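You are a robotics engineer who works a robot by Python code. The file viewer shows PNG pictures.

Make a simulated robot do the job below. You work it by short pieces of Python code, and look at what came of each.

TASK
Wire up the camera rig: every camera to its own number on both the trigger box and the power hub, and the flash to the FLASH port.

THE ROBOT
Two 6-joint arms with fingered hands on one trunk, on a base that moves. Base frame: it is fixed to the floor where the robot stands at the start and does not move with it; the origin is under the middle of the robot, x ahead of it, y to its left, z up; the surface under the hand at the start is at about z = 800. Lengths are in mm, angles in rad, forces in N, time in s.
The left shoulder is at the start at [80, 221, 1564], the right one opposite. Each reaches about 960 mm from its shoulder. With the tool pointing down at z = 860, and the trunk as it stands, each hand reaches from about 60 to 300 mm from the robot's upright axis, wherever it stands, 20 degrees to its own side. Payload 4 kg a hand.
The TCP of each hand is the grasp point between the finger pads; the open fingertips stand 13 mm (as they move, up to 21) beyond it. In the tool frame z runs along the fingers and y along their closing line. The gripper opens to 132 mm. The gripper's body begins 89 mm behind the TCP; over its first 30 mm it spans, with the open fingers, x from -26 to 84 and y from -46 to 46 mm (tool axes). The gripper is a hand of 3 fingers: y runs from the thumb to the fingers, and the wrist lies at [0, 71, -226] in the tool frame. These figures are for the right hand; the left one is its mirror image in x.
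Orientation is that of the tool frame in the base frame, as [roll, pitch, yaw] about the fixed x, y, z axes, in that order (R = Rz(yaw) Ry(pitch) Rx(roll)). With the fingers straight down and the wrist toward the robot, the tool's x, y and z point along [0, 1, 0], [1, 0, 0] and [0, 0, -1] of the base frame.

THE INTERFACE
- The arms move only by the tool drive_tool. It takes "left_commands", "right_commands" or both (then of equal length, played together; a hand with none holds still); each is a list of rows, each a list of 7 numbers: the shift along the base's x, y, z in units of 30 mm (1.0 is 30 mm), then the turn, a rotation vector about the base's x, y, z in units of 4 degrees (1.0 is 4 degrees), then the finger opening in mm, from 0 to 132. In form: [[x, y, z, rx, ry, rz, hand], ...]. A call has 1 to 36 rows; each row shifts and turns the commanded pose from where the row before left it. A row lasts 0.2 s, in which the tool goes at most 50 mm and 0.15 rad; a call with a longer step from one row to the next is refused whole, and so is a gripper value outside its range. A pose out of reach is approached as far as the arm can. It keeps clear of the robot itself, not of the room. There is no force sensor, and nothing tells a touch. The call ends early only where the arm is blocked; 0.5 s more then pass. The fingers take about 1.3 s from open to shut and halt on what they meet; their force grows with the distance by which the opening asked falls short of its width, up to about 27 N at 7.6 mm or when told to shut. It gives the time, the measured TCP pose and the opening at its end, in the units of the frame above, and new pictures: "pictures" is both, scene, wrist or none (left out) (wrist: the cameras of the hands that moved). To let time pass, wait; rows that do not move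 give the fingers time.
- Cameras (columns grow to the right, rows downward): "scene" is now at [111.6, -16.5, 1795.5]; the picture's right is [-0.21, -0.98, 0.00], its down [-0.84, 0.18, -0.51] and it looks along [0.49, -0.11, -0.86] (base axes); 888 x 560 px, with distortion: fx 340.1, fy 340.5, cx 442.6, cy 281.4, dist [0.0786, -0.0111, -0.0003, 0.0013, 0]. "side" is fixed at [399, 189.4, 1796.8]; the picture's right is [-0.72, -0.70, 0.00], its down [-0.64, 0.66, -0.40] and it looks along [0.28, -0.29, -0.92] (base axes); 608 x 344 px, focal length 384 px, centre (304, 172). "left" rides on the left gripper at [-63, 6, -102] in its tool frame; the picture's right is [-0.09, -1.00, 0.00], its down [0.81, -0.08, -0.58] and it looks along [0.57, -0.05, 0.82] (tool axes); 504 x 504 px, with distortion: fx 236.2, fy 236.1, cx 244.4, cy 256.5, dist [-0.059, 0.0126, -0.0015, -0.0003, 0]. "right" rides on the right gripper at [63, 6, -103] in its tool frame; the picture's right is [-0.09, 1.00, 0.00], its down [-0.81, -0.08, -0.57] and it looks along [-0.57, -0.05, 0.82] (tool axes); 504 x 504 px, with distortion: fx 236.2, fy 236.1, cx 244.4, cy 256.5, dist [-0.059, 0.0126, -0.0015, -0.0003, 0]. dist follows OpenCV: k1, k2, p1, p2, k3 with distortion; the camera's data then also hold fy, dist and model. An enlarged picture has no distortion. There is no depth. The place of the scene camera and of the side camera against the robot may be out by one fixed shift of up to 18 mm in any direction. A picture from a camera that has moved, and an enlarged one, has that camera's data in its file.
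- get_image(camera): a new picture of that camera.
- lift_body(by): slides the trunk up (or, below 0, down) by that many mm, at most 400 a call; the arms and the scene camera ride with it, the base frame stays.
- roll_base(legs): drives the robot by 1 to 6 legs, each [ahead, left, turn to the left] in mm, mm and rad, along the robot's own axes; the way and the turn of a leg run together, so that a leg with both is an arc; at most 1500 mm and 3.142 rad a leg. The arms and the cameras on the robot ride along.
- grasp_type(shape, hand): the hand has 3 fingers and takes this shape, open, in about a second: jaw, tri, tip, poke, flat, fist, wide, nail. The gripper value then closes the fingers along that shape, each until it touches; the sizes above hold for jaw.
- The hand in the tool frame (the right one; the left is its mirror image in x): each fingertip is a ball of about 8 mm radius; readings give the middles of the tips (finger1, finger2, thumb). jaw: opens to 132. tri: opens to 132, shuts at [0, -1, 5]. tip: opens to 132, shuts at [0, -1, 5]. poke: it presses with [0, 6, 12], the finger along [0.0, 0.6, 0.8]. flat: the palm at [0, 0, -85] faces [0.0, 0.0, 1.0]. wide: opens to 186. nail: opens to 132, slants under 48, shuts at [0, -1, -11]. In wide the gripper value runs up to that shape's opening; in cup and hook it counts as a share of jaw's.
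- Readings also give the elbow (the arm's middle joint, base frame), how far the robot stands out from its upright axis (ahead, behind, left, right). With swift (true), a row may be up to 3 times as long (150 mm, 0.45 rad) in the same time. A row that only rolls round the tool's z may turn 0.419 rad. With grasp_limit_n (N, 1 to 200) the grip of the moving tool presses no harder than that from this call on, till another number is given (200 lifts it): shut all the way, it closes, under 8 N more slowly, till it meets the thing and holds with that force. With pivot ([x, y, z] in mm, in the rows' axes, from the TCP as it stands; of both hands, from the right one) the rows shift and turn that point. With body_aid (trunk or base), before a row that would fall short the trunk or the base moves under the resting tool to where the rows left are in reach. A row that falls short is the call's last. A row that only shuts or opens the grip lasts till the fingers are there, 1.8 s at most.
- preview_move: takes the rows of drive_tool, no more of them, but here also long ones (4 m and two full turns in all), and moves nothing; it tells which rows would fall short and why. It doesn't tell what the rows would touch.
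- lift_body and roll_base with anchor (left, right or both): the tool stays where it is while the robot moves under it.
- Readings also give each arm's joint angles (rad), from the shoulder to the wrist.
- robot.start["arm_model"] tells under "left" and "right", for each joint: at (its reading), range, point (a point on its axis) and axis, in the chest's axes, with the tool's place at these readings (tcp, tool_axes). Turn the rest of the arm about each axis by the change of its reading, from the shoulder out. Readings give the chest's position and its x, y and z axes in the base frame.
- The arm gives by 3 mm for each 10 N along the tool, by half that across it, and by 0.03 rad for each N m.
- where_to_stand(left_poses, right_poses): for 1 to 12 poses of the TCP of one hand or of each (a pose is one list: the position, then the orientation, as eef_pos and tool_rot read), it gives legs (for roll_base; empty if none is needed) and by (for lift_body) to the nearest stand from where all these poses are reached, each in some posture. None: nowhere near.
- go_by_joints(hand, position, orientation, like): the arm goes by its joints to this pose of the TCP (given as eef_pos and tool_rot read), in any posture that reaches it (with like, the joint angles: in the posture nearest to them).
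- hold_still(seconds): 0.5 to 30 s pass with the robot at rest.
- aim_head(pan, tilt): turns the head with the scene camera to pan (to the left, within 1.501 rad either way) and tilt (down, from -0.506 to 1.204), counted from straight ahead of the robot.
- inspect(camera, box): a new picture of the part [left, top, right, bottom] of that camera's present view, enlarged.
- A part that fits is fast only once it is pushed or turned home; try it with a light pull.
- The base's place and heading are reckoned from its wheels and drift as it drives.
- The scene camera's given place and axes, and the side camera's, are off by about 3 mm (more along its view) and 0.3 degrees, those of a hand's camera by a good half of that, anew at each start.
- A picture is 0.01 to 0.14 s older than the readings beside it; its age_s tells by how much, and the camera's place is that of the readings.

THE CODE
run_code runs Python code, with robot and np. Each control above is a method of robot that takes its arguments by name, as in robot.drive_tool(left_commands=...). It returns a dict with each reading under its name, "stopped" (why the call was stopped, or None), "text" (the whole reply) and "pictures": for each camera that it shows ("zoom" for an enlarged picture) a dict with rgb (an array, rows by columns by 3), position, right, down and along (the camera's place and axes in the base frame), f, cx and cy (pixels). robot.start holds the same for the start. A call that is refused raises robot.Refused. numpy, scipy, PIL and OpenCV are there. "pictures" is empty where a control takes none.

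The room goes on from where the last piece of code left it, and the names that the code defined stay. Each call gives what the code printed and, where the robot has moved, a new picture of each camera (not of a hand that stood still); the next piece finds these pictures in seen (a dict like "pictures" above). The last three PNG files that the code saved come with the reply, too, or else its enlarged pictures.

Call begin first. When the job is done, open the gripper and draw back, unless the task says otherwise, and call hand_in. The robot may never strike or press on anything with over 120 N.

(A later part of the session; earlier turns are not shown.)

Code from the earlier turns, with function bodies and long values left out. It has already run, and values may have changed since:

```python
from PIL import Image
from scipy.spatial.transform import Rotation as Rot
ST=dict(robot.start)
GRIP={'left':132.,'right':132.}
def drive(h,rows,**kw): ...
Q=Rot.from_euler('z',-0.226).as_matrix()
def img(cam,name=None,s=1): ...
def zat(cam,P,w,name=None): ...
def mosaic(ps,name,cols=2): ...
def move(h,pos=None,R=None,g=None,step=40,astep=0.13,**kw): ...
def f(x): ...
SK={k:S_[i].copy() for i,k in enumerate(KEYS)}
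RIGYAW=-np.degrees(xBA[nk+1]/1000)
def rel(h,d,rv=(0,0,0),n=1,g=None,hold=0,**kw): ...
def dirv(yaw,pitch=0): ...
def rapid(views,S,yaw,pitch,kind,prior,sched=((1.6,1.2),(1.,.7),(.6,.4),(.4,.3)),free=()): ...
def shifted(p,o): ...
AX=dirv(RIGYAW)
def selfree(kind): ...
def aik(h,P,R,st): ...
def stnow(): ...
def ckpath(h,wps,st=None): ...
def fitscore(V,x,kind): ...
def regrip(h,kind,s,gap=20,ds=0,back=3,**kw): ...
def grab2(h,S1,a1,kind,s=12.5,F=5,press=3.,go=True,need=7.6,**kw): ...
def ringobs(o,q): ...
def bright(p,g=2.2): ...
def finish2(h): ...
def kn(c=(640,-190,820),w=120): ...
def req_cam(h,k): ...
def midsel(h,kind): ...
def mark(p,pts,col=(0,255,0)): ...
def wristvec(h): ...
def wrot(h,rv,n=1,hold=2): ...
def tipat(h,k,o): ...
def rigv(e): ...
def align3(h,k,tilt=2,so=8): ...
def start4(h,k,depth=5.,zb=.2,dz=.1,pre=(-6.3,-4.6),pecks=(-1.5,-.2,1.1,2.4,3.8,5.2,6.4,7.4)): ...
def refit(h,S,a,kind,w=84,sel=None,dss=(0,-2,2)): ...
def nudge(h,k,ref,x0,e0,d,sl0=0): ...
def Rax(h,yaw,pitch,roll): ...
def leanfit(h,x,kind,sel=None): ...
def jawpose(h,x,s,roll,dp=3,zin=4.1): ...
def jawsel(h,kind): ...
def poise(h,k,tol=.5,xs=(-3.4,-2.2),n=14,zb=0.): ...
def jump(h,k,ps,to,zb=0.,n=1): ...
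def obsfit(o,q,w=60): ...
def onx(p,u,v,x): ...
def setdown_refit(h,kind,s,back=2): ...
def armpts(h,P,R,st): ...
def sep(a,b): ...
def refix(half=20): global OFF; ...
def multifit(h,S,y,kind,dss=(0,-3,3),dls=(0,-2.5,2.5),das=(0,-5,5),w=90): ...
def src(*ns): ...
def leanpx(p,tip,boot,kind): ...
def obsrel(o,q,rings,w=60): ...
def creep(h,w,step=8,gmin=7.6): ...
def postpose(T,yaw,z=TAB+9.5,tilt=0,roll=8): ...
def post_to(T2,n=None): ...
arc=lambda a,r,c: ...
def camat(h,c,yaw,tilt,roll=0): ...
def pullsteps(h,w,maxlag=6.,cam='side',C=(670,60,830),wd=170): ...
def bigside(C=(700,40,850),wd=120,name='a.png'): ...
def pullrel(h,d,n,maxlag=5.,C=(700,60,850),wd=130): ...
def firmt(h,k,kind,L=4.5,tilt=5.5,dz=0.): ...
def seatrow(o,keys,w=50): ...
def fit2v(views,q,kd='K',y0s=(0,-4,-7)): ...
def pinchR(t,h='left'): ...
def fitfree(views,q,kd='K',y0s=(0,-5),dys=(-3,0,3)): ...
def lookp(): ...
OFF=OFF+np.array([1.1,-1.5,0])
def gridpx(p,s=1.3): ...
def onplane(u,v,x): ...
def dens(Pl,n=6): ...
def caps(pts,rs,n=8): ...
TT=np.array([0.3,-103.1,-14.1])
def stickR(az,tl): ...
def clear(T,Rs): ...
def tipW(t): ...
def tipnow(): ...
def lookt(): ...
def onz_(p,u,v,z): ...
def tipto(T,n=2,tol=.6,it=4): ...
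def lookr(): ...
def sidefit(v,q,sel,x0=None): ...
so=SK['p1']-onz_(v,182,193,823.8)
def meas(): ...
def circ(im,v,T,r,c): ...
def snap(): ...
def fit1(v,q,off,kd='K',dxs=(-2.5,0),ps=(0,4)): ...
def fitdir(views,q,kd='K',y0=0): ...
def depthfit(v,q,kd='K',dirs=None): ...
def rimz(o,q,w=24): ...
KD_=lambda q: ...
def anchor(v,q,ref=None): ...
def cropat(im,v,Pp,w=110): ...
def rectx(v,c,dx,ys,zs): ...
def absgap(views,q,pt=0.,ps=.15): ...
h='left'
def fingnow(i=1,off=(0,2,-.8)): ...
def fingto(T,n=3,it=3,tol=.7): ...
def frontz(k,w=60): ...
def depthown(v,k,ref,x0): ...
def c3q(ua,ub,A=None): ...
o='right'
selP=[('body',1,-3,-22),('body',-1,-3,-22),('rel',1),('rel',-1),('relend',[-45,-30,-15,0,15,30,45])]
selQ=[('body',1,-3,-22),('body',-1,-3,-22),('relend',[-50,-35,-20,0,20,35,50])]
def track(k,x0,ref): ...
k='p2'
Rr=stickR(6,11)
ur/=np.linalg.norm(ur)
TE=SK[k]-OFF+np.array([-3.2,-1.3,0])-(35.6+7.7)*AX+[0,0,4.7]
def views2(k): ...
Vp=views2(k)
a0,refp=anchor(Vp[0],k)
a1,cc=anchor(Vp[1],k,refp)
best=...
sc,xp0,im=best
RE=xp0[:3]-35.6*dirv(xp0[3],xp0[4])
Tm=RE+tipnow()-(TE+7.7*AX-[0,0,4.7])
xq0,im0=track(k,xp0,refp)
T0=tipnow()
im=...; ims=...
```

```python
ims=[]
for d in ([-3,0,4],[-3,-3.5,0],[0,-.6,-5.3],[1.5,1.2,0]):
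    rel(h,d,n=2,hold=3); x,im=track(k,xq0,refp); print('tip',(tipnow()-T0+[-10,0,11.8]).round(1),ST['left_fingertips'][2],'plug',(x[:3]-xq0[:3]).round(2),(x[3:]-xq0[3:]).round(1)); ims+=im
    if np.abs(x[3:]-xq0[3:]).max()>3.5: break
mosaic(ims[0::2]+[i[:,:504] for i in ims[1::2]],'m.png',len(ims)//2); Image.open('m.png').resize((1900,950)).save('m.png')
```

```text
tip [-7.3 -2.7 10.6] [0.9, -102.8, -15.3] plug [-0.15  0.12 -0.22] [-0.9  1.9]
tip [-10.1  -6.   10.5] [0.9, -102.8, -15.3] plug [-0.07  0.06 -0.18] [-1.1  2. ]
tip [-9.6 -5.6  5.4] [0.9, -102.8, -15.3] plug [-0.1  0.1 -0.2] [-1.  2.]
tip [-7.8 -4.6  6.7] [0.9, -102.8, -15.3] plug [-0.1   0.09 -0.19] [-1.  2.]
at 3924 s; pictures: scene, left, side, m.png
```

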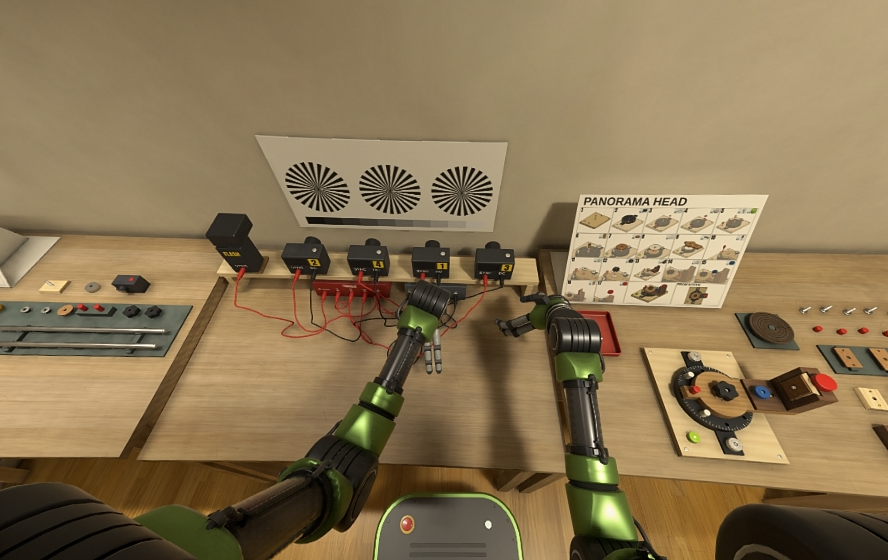

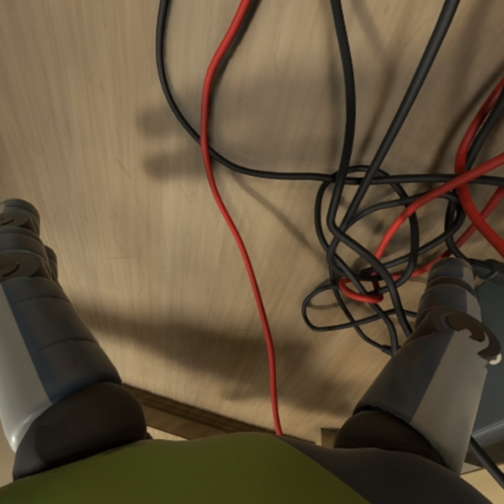

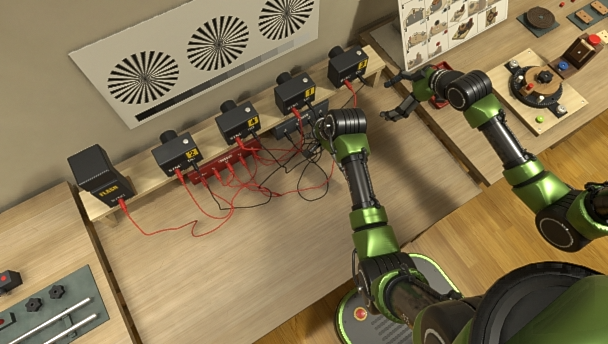

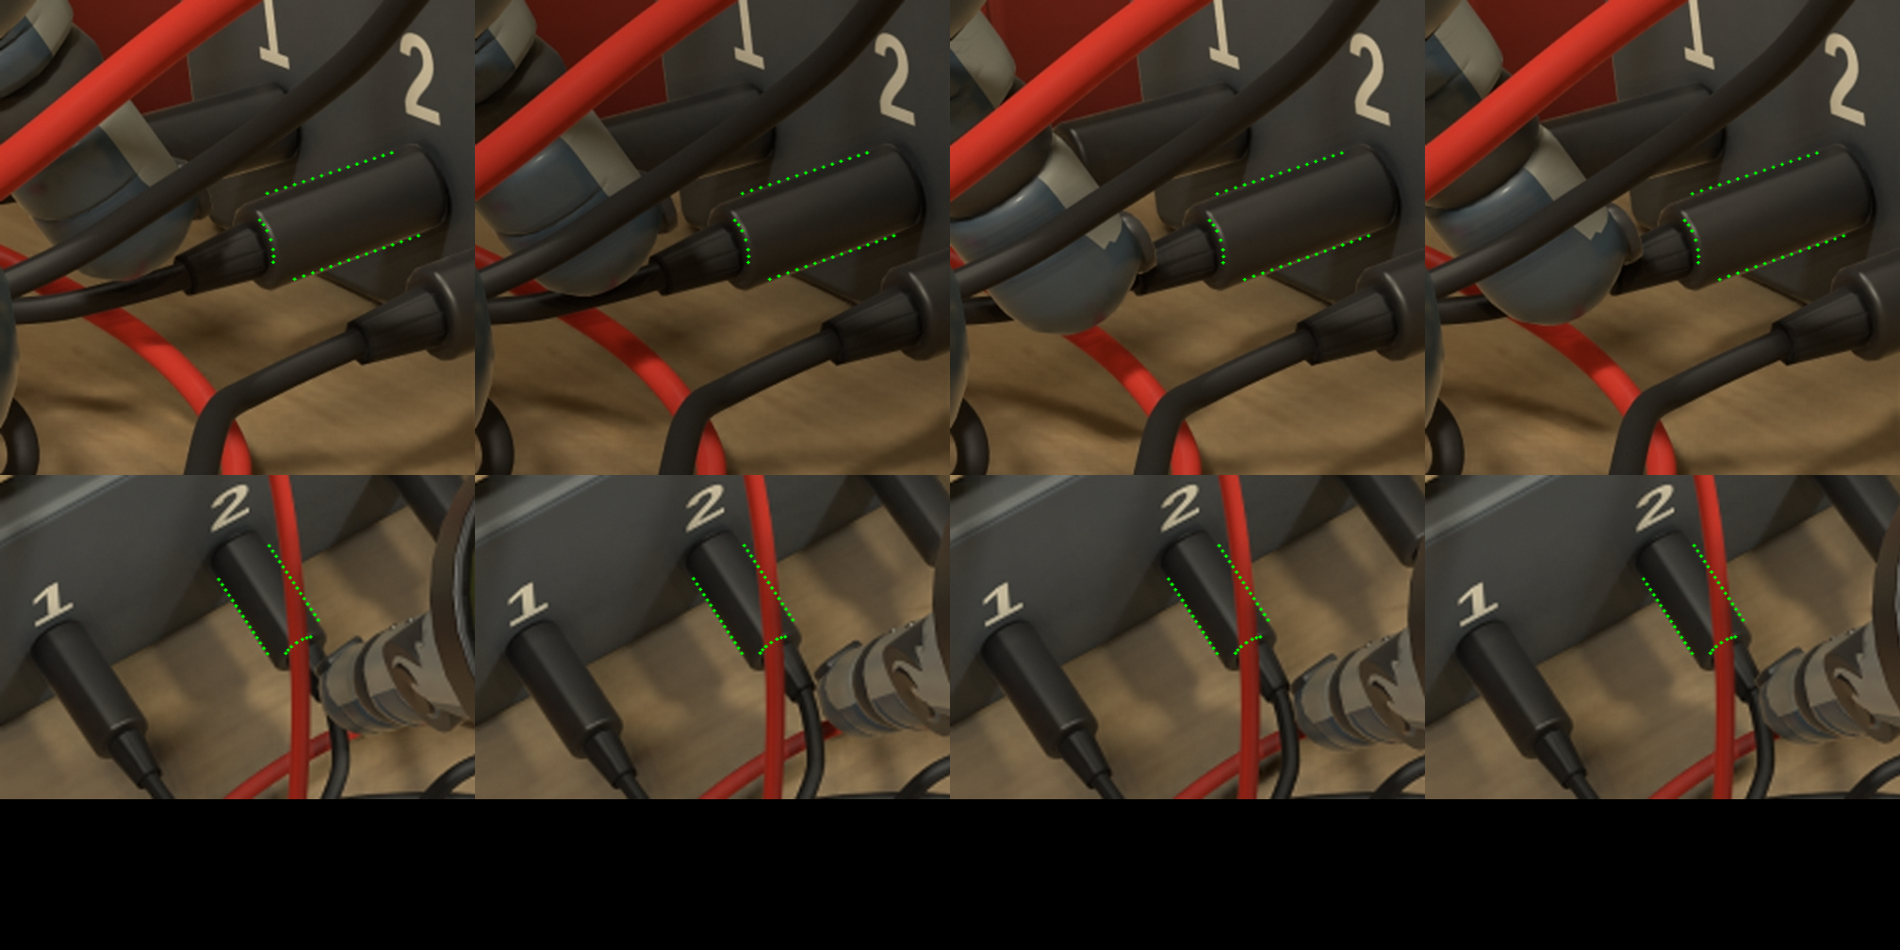

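```python
def tipfit(k,ref,guess):
    """ball centre from the lower outline in the profile view and the left outline in the side view"""
    V=views2(k); A=[anchor(v,k,ref)[0] for v in V]; return A
ims=[]
for d in ([-3,-1,0],[0,0,-4.5],[0,2.5,0]):
    rel(h,d,n=2,hold=3); x,im=track(k,xq0,refp); print('tip',(tipnow()-T0+[-10,0,11.8]).round(1),ST['left_fingertips'][2],'plug',(x[:3]-xq0[:3]).round(2),(x[3:]-xq0[3:]).round(1))
A=[anchor(v,k,refp)[0] for v in views2(k)]; REn=x[:3]-35.6*dirv(x[3],x[4]); Tm=REn+(tipnow()-T0+[-10,0,11.8])
im=[a['rgb'].copy() for a in A]
for i in (0,1): circ(im[i],A[i],Tm,8,(0,255,255)); circ(im[i],A[i],REn,2.3,(0,255,0))
mosaic(im+[zat(h,TE+8*AX,80)],'m.png',3)
```

```text
tip [-12.   -5.2   6.8] [0.9, -102.8, -15.3] plug [-0.13  0.07 -0.18] [-1.   1.9]
tip [-11.9  -5.8   1.1] [0.9, -102.8, -15.3] plug [-0.11  0.05 -0.18] [-1.1  1.9]
tip [-11.7  -2.1   1.6] [0.9, -102.8, -15.3] plug [-0.12  0.1  -0.16] [-1.3  1.9]
at 3927 s; pictures: scene, left, side, m.png
```

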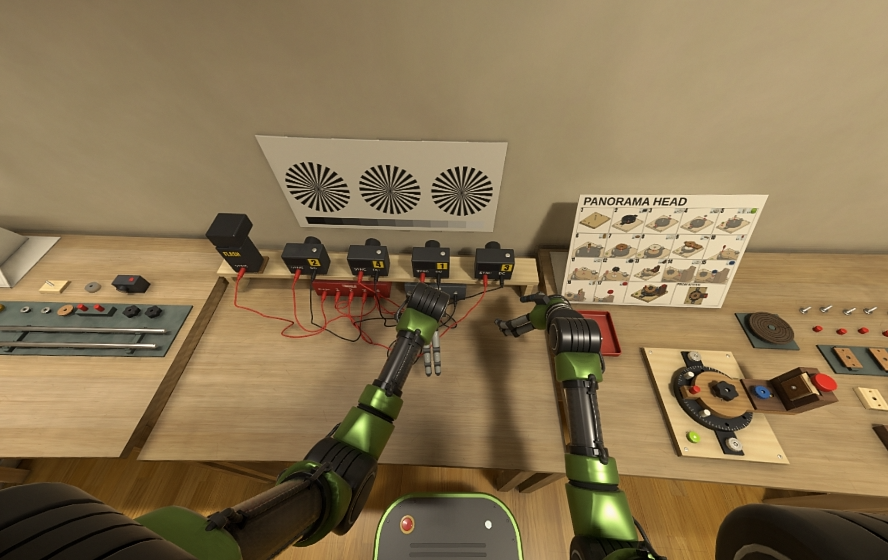

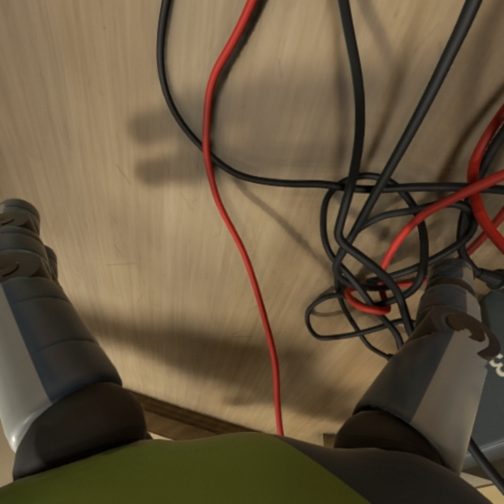

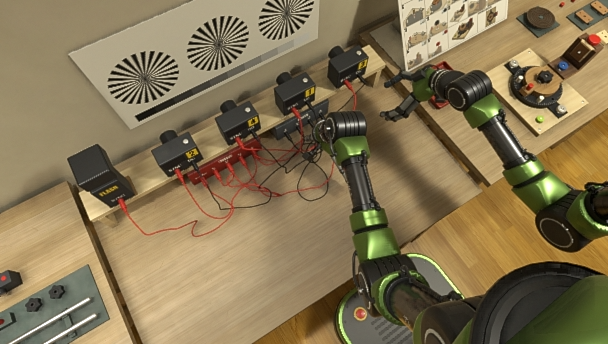

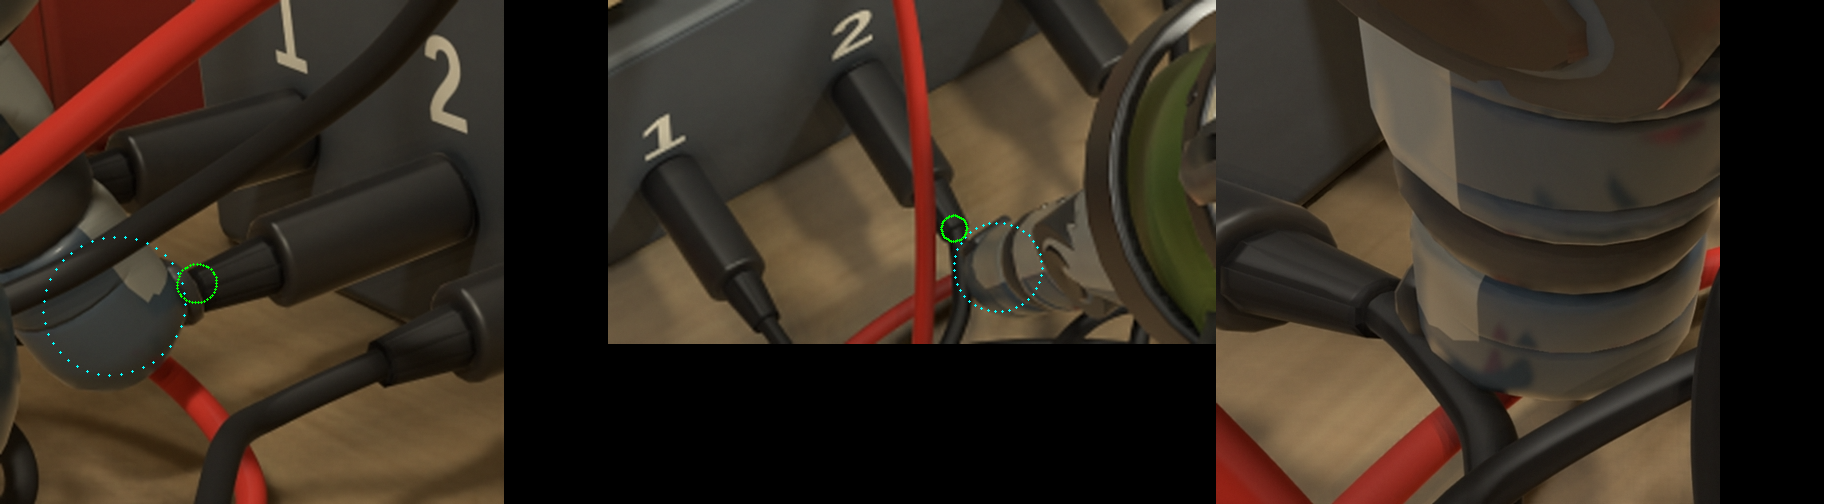

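```python
ims=[]
for d in ([1.5,1.8,1.2],[1.5,0,0],[1.5,0,0],[1.2,0,0]):
    rel(h,d,n=2,hold=3); x,im=track(k,xq0,refp); print('tip',(tipnow()-T0+[-10,0,11.8]).round(1),ST['left_fingertips'][2],'plug',(x[:3]-xq0[:3]).round(2),(x[3:]-xq0[3:]).round(1)); ims+=im
    if abs(x[3]-xq0[3])>3.5 or abs(x[4]-xq0[4]-1.5)>2.5: break
mosaic(ims[0::2]+[i[:,:504] for i in ims[1::2]],'m.png',len(ims)//2); im_=Image.open('m.png'); im_.resize((int(im_.width*.94),int(im_.height*.94))).save('m.png')
```

```text
tip [-12.3  -0.1   0.9] [-0.5, -102.1, -14.1] plug [-0.02  0.26 -0.11] [-2.7  1.4]
tip [-10.1  -0.5   1.3] [0.1, -101.9, -14.1] plug [-0.22  0.39 -0.24] [-2.3  1.8]
tip [-9.8 -0.   0.6] [0.1, -101.9, -14.1] plug [ 0.13  0.43 -0.18] [-2.6  2.2]
tip [-8.9 -1.1  0.1] [0.4, -102.7, -14.8] plug [-0.08  0.38 -0.21] [-3.  2.]
at 3933 s; pictures: scene, left, side, m.png
```

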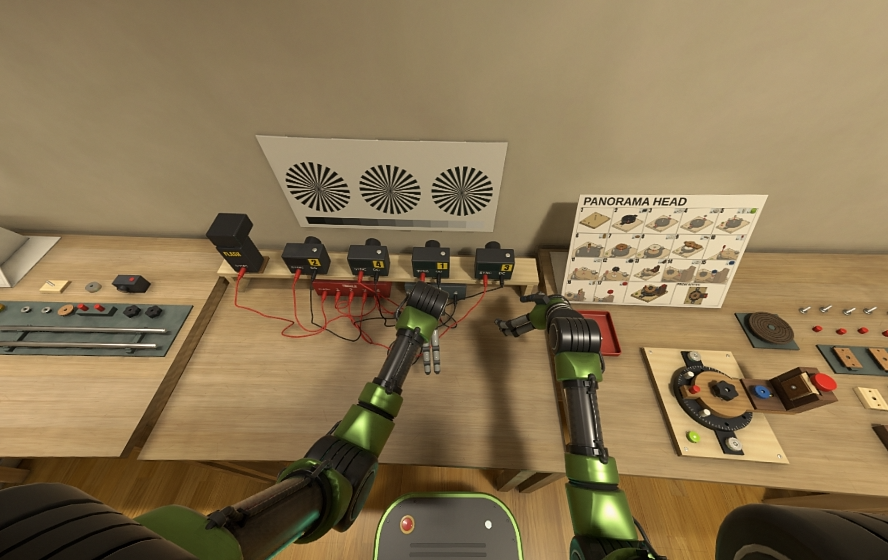

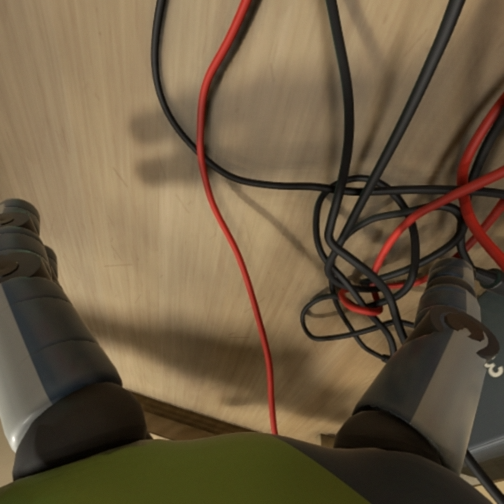

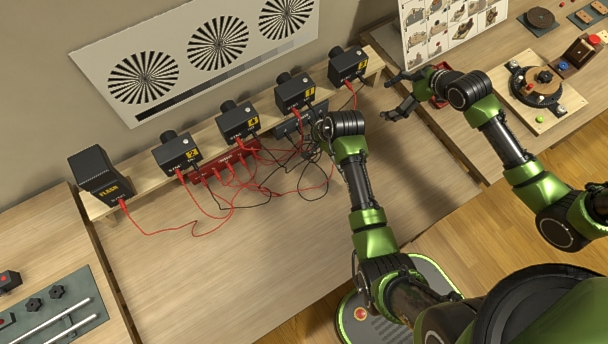

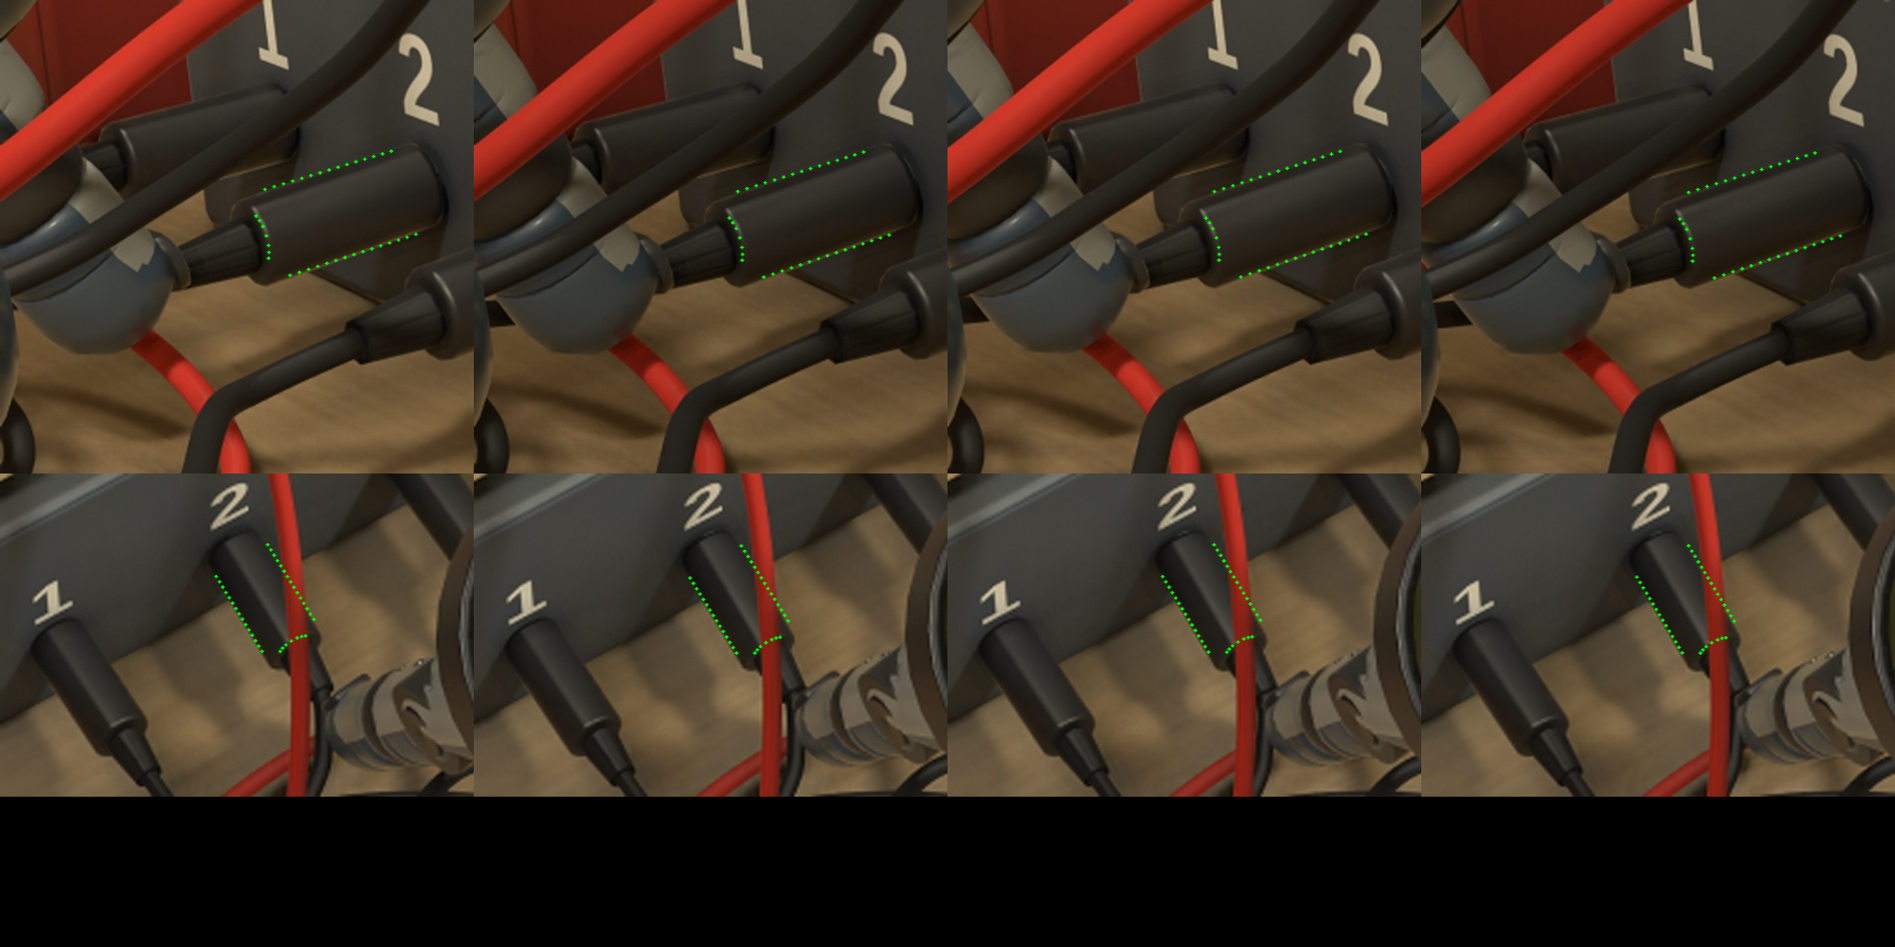

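```python
ims=[]
for d in ([.3,-1.5,0.3],[1.0,-.8,0.3],[1.2,0,0.2]):
    rel(h,d,n=2,hold=3); x,im=track(k,xq0,refp); print('tip',(tipnow()-T0+[-10,0,11.8]).round(1),ST['left_fingertips'][2],'plug',(x[:3]-xq0[:3]).round(2),(x[3:]-xq0[3:]).round(1)); ims+=im
    if abs(x[3]-xq0[3])>4.5 or abs(x[4]-xq0[4]-1.5)>2.5 or x[0]-xq0[0]>1.2: break
mosaic(ims[0::2]+[i[:,:504] for i in ims[1::2]],'m.png',len(ims)//2)
```

```text
tip [-7.9 -1.9  0.2] [0.6, -102.8, -14.3] plug [-0.09  0.29 -0.19] [-2.1  2.1]
tip [-7.6 -3.8 -0.5] [0.5, -100.4, -12.4] plug [ 0.19  0.07 -0.35] [-1.7  3.5]
tip [-6.3 -3.1  0.4] [-0.5, -102.3, -14.0] plug [-0.12  0.62  0.02] [-2.6 -0.8]
at 3937 s; pictures: scene, left, side, m.png
```

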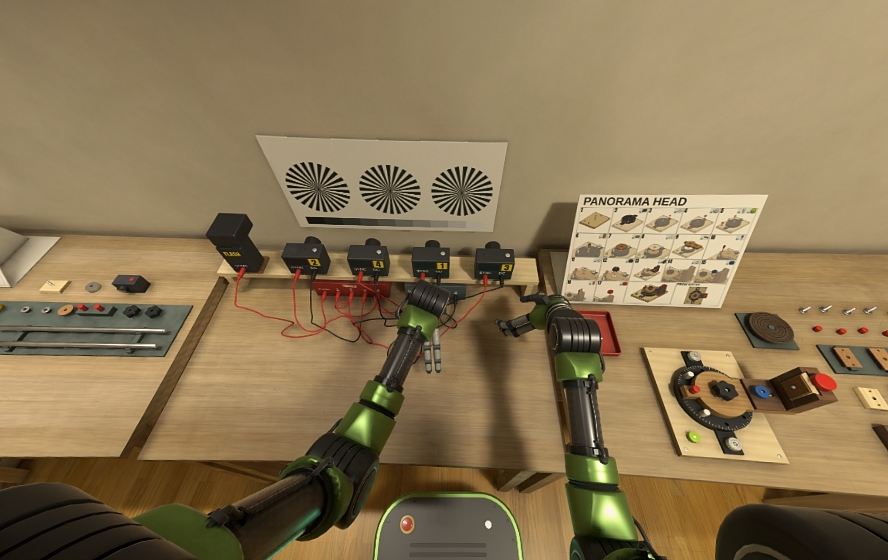

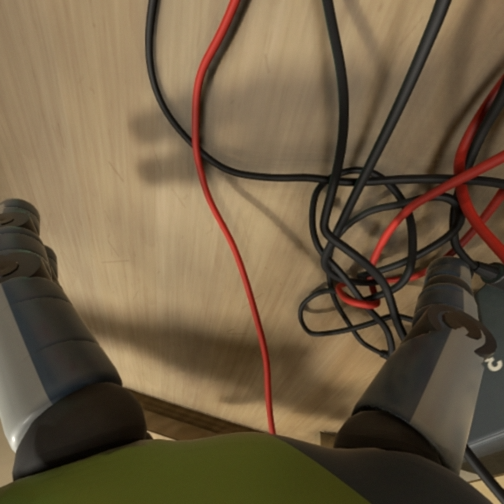

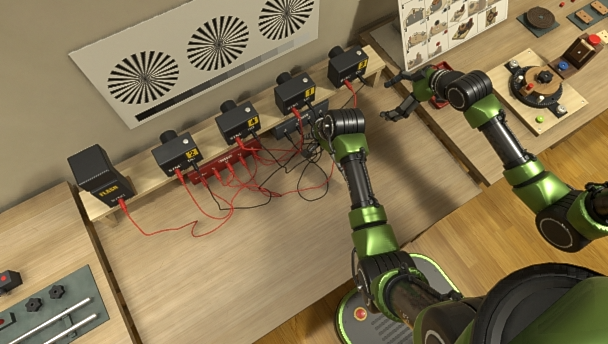

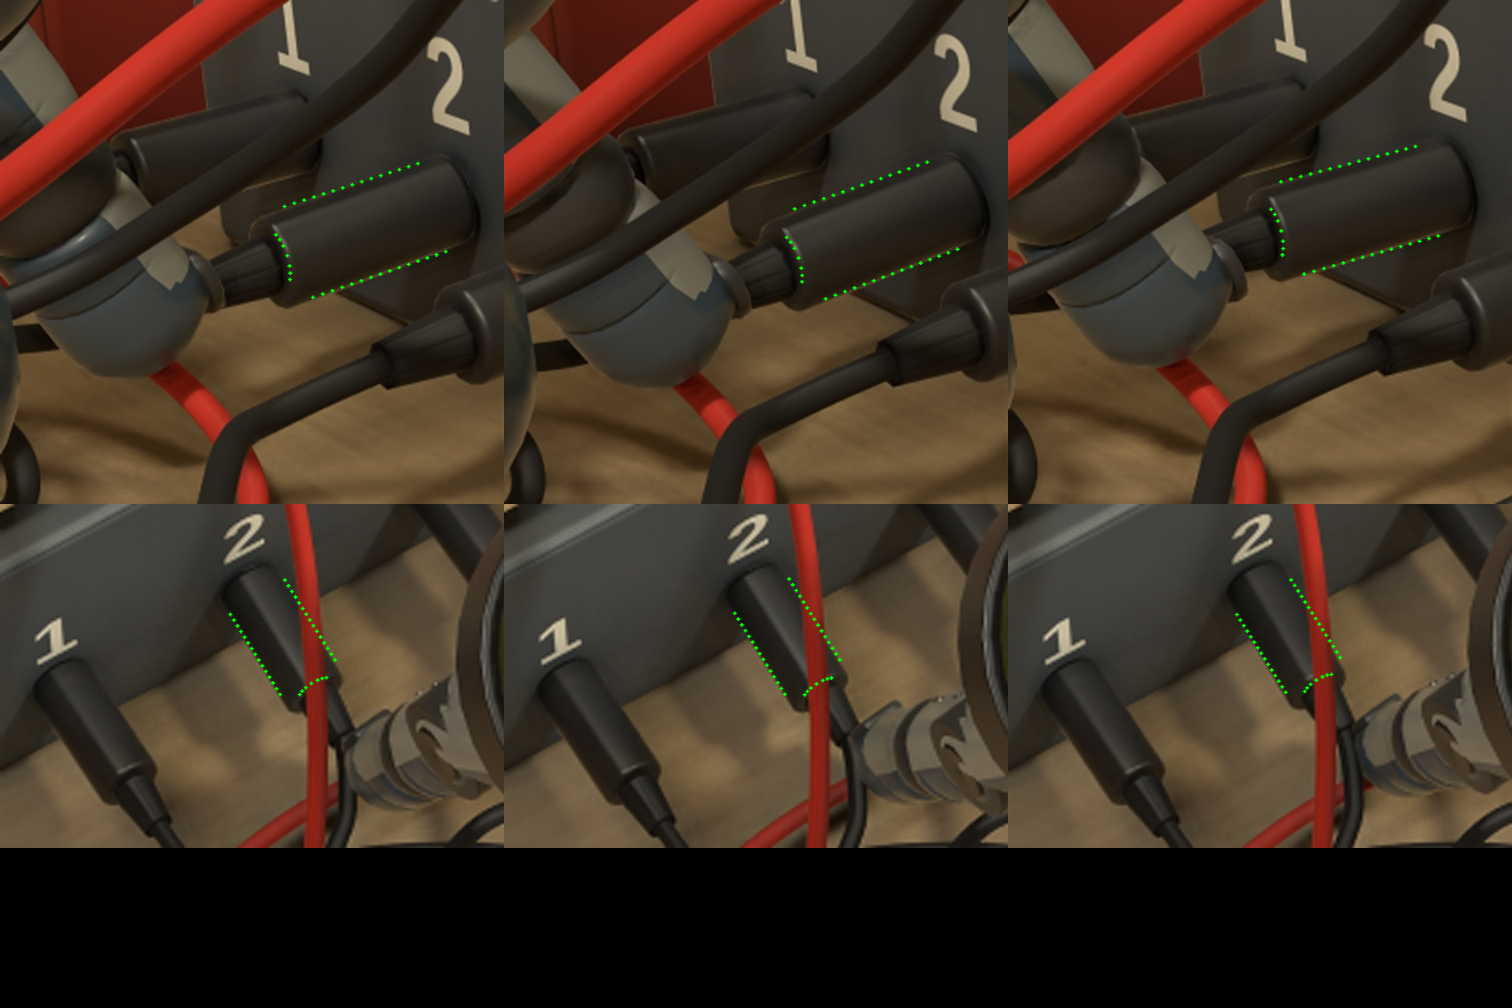

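```python
ims=[]
def step(d,wig=0):
    global x
    rel(h,d,n=2,hold=1 if wig else 3)
    if wig:
        ds=[[0,-wig,0],[0,0,0],[0,2*wig,0],[0,0,0],[0,-2*wig,0],[0,0,0],[0,wig,0],[0,0,0],[0,0,0],[0,0,0]]
        drive(h,[list(map(float,np.r_[Q@np.array(e)/30,0,0,0,GRIP[h]])) for e in ds])
    x,im=track(k,xq0,refp); print('tip',(tipnow()-T0+[-10,0,11.8]).round(1),ST['left_fingertips'][2],'plug',(x[:3]-xq0[:3]).round(2),(x[3:]-xq0[3:]).round(1)); return im
step([-5.5,0,0]); ims+=step([0,1.0,3.2]); ims+=step([2.5,0,0]); ims+=step([1.5,0,0],1.2)
mosaic(ims[0::2]+[i[:,:504] for i in ims[1::2]],'m.png',len(ims)//2)
```

```text
tip [-9.8 -2.4  1.5] [-0.5, -102.3, -14.0] plug [ 0.35  0.11 -0.54] [-3.2 -1.8]
tip [-9.  -2.3  5.3] [-0.5, -102.3, -14.0] plug [ 0.32  0.09 -0.57] [-3.2 -1.9]
tip [-6.5 -2.   5. ] [-0.5, -102.3, -14.0] plug [-0.28  0.18 -0.53] [-2.7 -1.5]
tip [-6.4 -3.2  4. ] [0.4, -103.0, -14.4] plug [ 0.6   0.17 -0.73] [-3.  -0.7]
at 3944 s; pictures: scene, left, side, m.png
```

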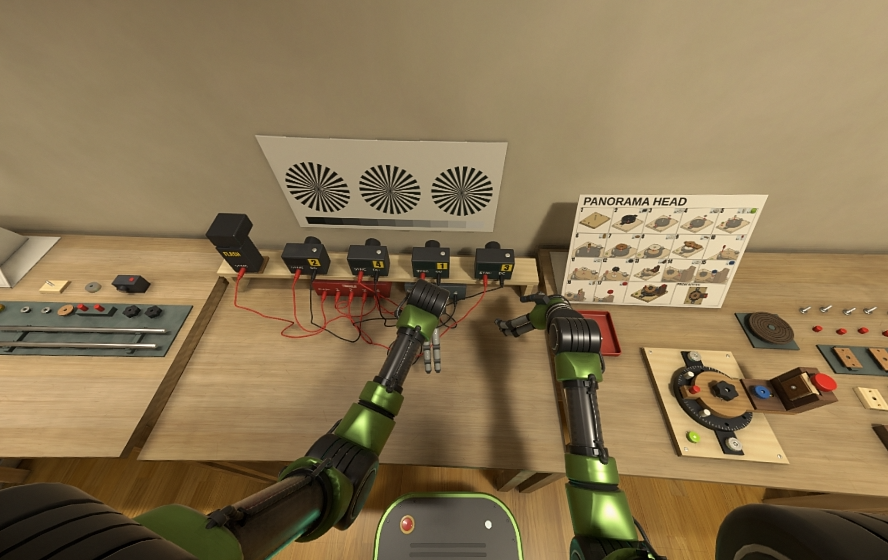

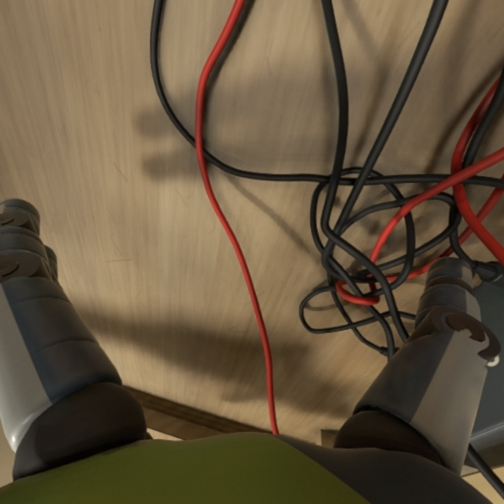

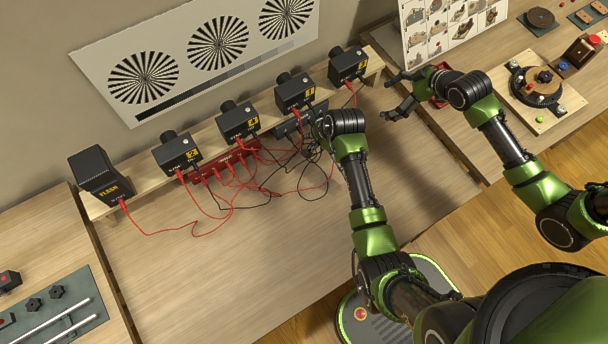

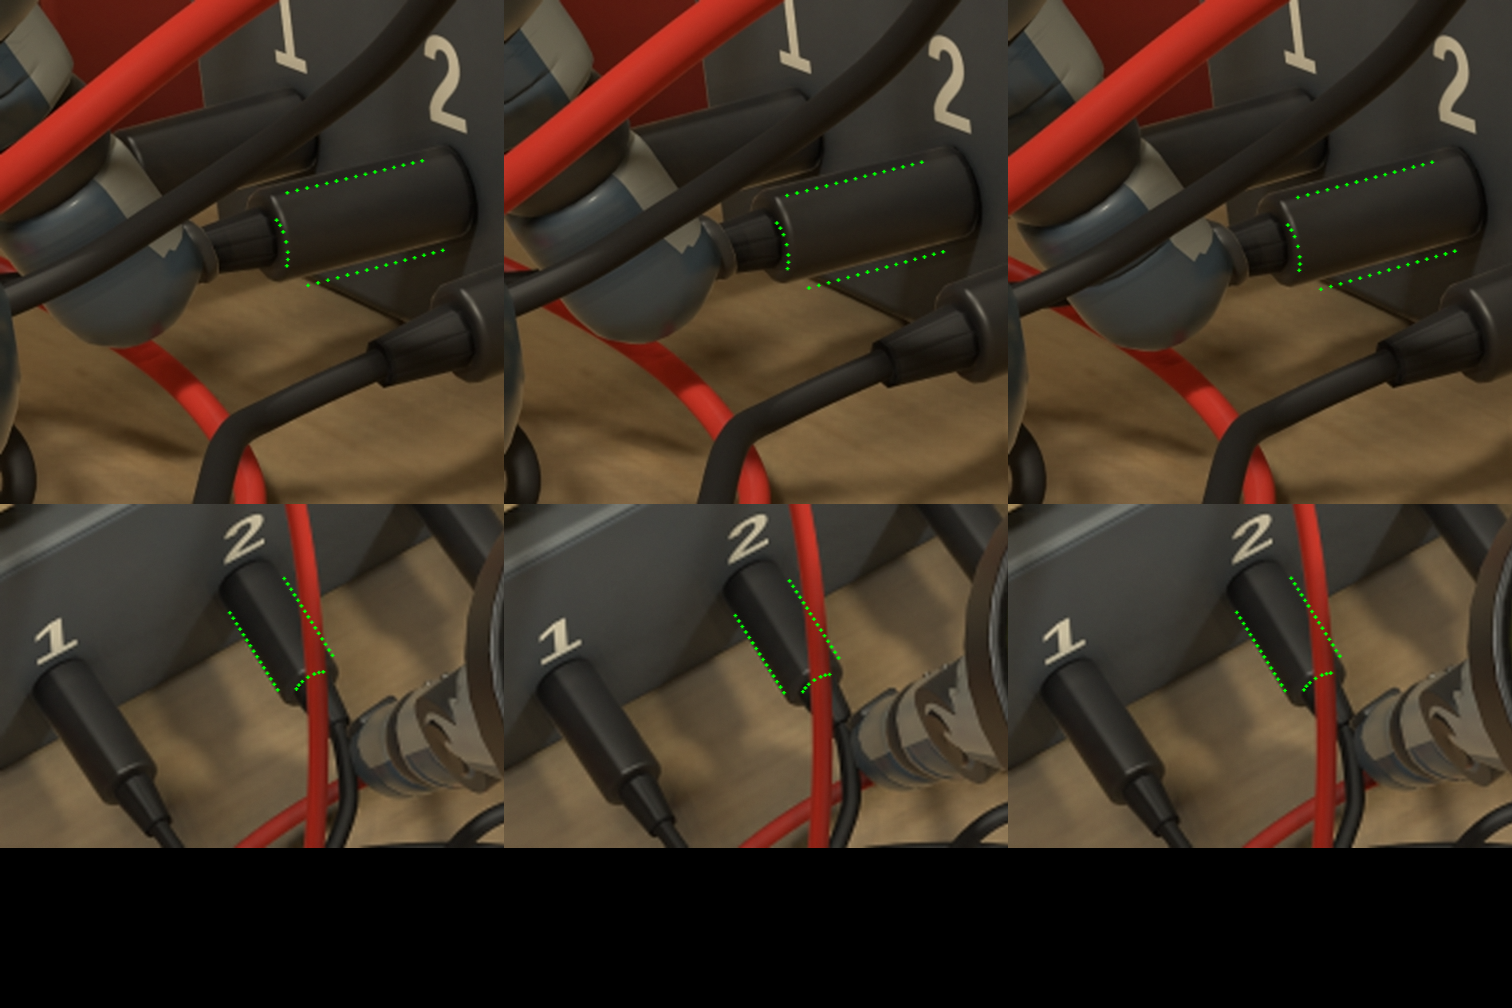

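```python
def track(k,x0,ref):
    V=views2(k); A=[anchor(v,k,ref)[0] for v in V]; VS=[(a,selQ) for a in A]; best=None
    for pt in (-5,-2,1,4):
      for yw in (-3.5,0,3):
        S=x0[:3]+[0,-.09*yw,-.09*pt]
        x,qq,im=rapid(VS,S,RIGYAW+yw,pt,'K2',[2,.3,.3,3,3],sched=((1.2,.9),(.7,.5),(.35,.28))); sc=fitscore(VS,x,'K2').sum()+qq*.3
        if best is None or sc>best[0]: best=(sc,x,im)
    return best[1],best[2]
rel(h,[-5,0,0],n=2,hold=3); x,im=track(k,xq0,refp); print((x[:3]-xq0[:3]).round(2),x[3]-RIGYAW,x[4])
mosaic(im+[zat(o,SK[k]-OFF-4*AX,16)],'m.png',3)
```

```text
[0.   0.54 0.19] -2.2891016468521337 -3.88718722461999
at 3946 s; pictures: scene, left, side, m.png
```

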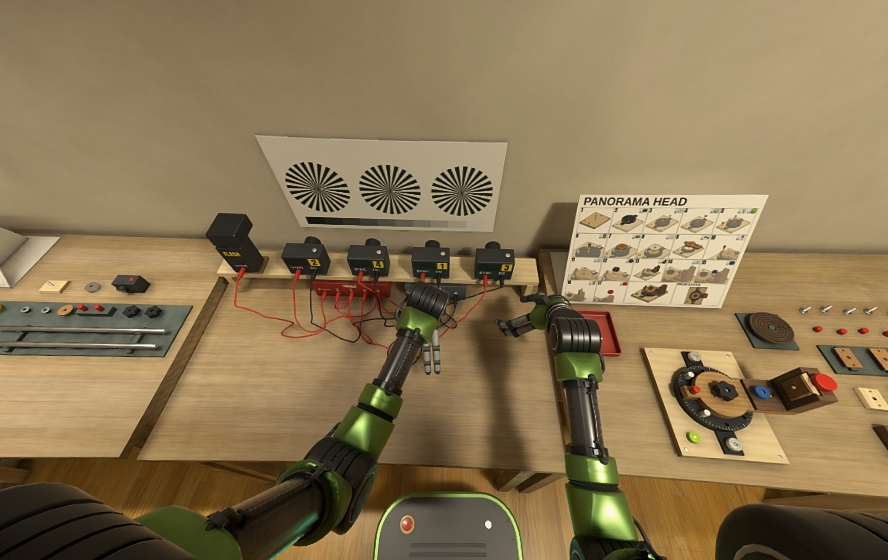

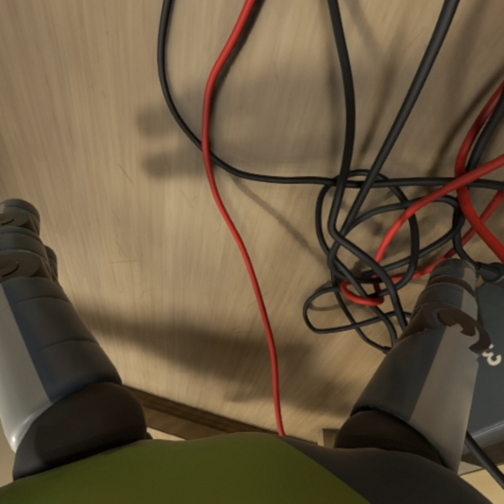

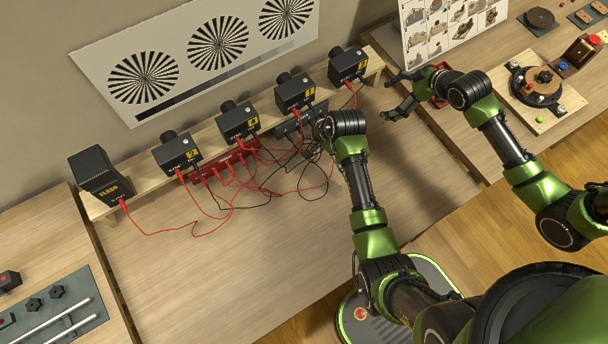

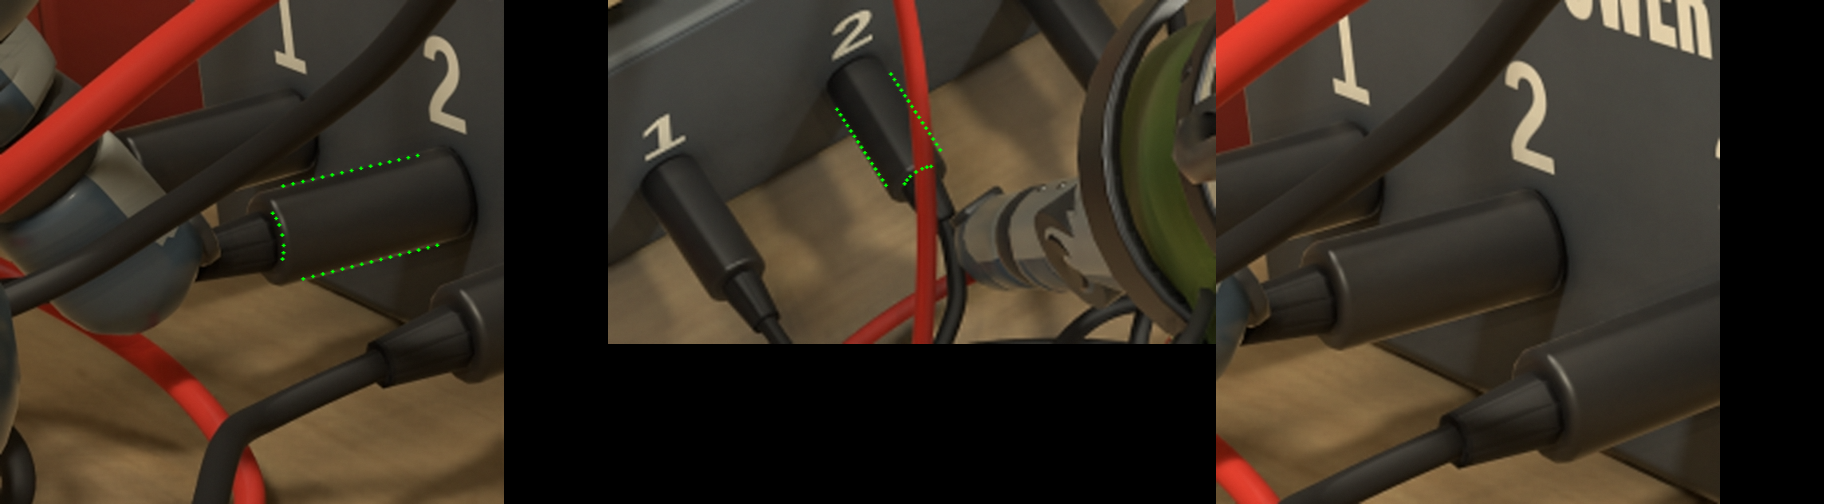

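```python
rel(h,[-2,-4,3],n=2,hold=1); rel(h,[-2,0,10],n=2,hold=1)
for t in (35,60,90,140): move(h,TE-t*ur-Rr@TT+[1,0,1],Rr,step=12)
x,im=track(k,xq0,refp); print((x[:3]-xq0[:3]).round(2),x[3]-RIGYAW,x[4])
def sideR(lean=25,right=5,spin=0):
    s_w=np.array([np.sin(np.radians(lean)),np.sin(np.radians(right)),-np.cos(np.radians(lean))]); s_w/=np.linalg.norm(s_w)
    a_w=np.array([0,-1.,0]); a_w-=s_w*(a_w@s_w); a_w/=np.linalg.norm(a_w); a_w=Rot.from_rotvec(s_w*np.radians(spin)).apply(a_w)
    s_t=np.array([0,-.62,.785]); s_t/=np.linalg.norm(s_t); a_t=np.array([0,s_t[2],-s_t[1]])
    return np.c_[s_w,a_w,np.cross(s_w,a_w)]@np.c_[s_t,a_t,np.cross(s_t,a_t)].T,s_w
TS=SK[k]-OFF+np.array([-3.2,-1.3,0])-31.4*AX+[0,1,11.5]
for ln in (22,28,34):
  for rt in (3,7):
    for sp in (0,15,-15):
        Rb,sw=sideR(ln,rt,sp); cs=[clear(TS-t*sw,Rb) for t in (0,20,40,60,80)]; c={n:min(x_.get(n,99) for x_ in cs) for n in set().union(*cs) if n!='th-p2c'}
        print(ln,rt,sp,c,round(min(aik(h,TS-t*sw-Rb@TT,Rb,stnow())[0] for t in (0,60,130)),2),(TS-Rb@TT+Rb@[0,101,-12]).round())
mosaic(im,'m.png',2)
```

```text
[-0.1   0.53  0.19] -2.294056341168091 -4.117324952054163
22 3 0 {'th-c1s': 4, 'th-c1d': 12, 'th-t4': 15} 0.24 [ 714. -284.  943.]
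22 3 15 {'th-c1s': 4, 'th-c1d': 13, 'th-t4': 15} 0.25 [ 676. -279.  928.]
22 3 -15 {'th-c1s': 4, 'th-c1d': 12, 'th-t4': 15} 0.23 [ 753. -279.  959.]
22 7 0 {'th-c1s': 8, 'th-c1d': 7, 'th-t4': 15} 0.22 [ 719. -292.  932.]
22 7 15 {'th-c1s': 8, 'th-c1d': 8, 'th-t4': 15} 0.23 [ 680. -287.  917.]
22 7 -15 {'f-c3s': 13, 'th-c1d': 7, 'th-c1s': 8, 'th-t4': 15, 'f-plugs': 11} 0.22 [ 757. -287.  948.]
28 3 0 {'th-c1s': 5, 'th-c1d': 13, 'th-t4': 15} 0.34 [ 703. -284.  938.]
28 3 15 {'th-c1s': 5, 'th-c1d': 13, 'th-t4': 15} 0.35 [ 666. -279.  918.]
28 3 -15 {'th-c1s': 5, 'th-c1d': 13, 'th-t4': 15} 0.34 [ 740. -279.  958.]
28 7 0 {'th-c1s': 9, 'th-c1d': 8, 'th-t4': 15} 0.32 [ 709. -292.  927.]
28 7 15 {'th-c1s': 8, 'th-c1d': 9, 'th-t4': 15} 0.33 [ 672. -287.  908.]
28 7 -15 {'th-c1s': 9, 'th-c1d': 8, 'th-t4': 15} 0.31 [ 746. -287.  948.]
34 3 0 {'th-c1s': 7, 'th-c1d': 11, 'th-t4': 15} 0.33 [ 693. -284.  932.]
34 3 15 {'th-c1s': 7, 'th-c1d': 11, 'th-t4': 15} 0.33 [ 658. -279.  908.]
34 3 -15 {'th-c1s': 7, 'th-c1d': 11, 'th-t4': 15} 0.34 [ 728. -279.  955.]
34 7 0 {'th-c1s': 10, 'th-c1d': 7, 'th-t4': 15} 0.37 [ 700. -292.  922.]
34 7 15 {'th-c1s': 10, 'th-c1d': 7, 'th-t4': 15} 0.36 [ 665. -287.  899.]
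34 7 -15 {'th-c1s': 10, 'th-c1d': 7, 'th-t4': 15} 0.37 [ 734. -287.  946.]
at 3952 s; pictures: scene, left, side, m.png
```

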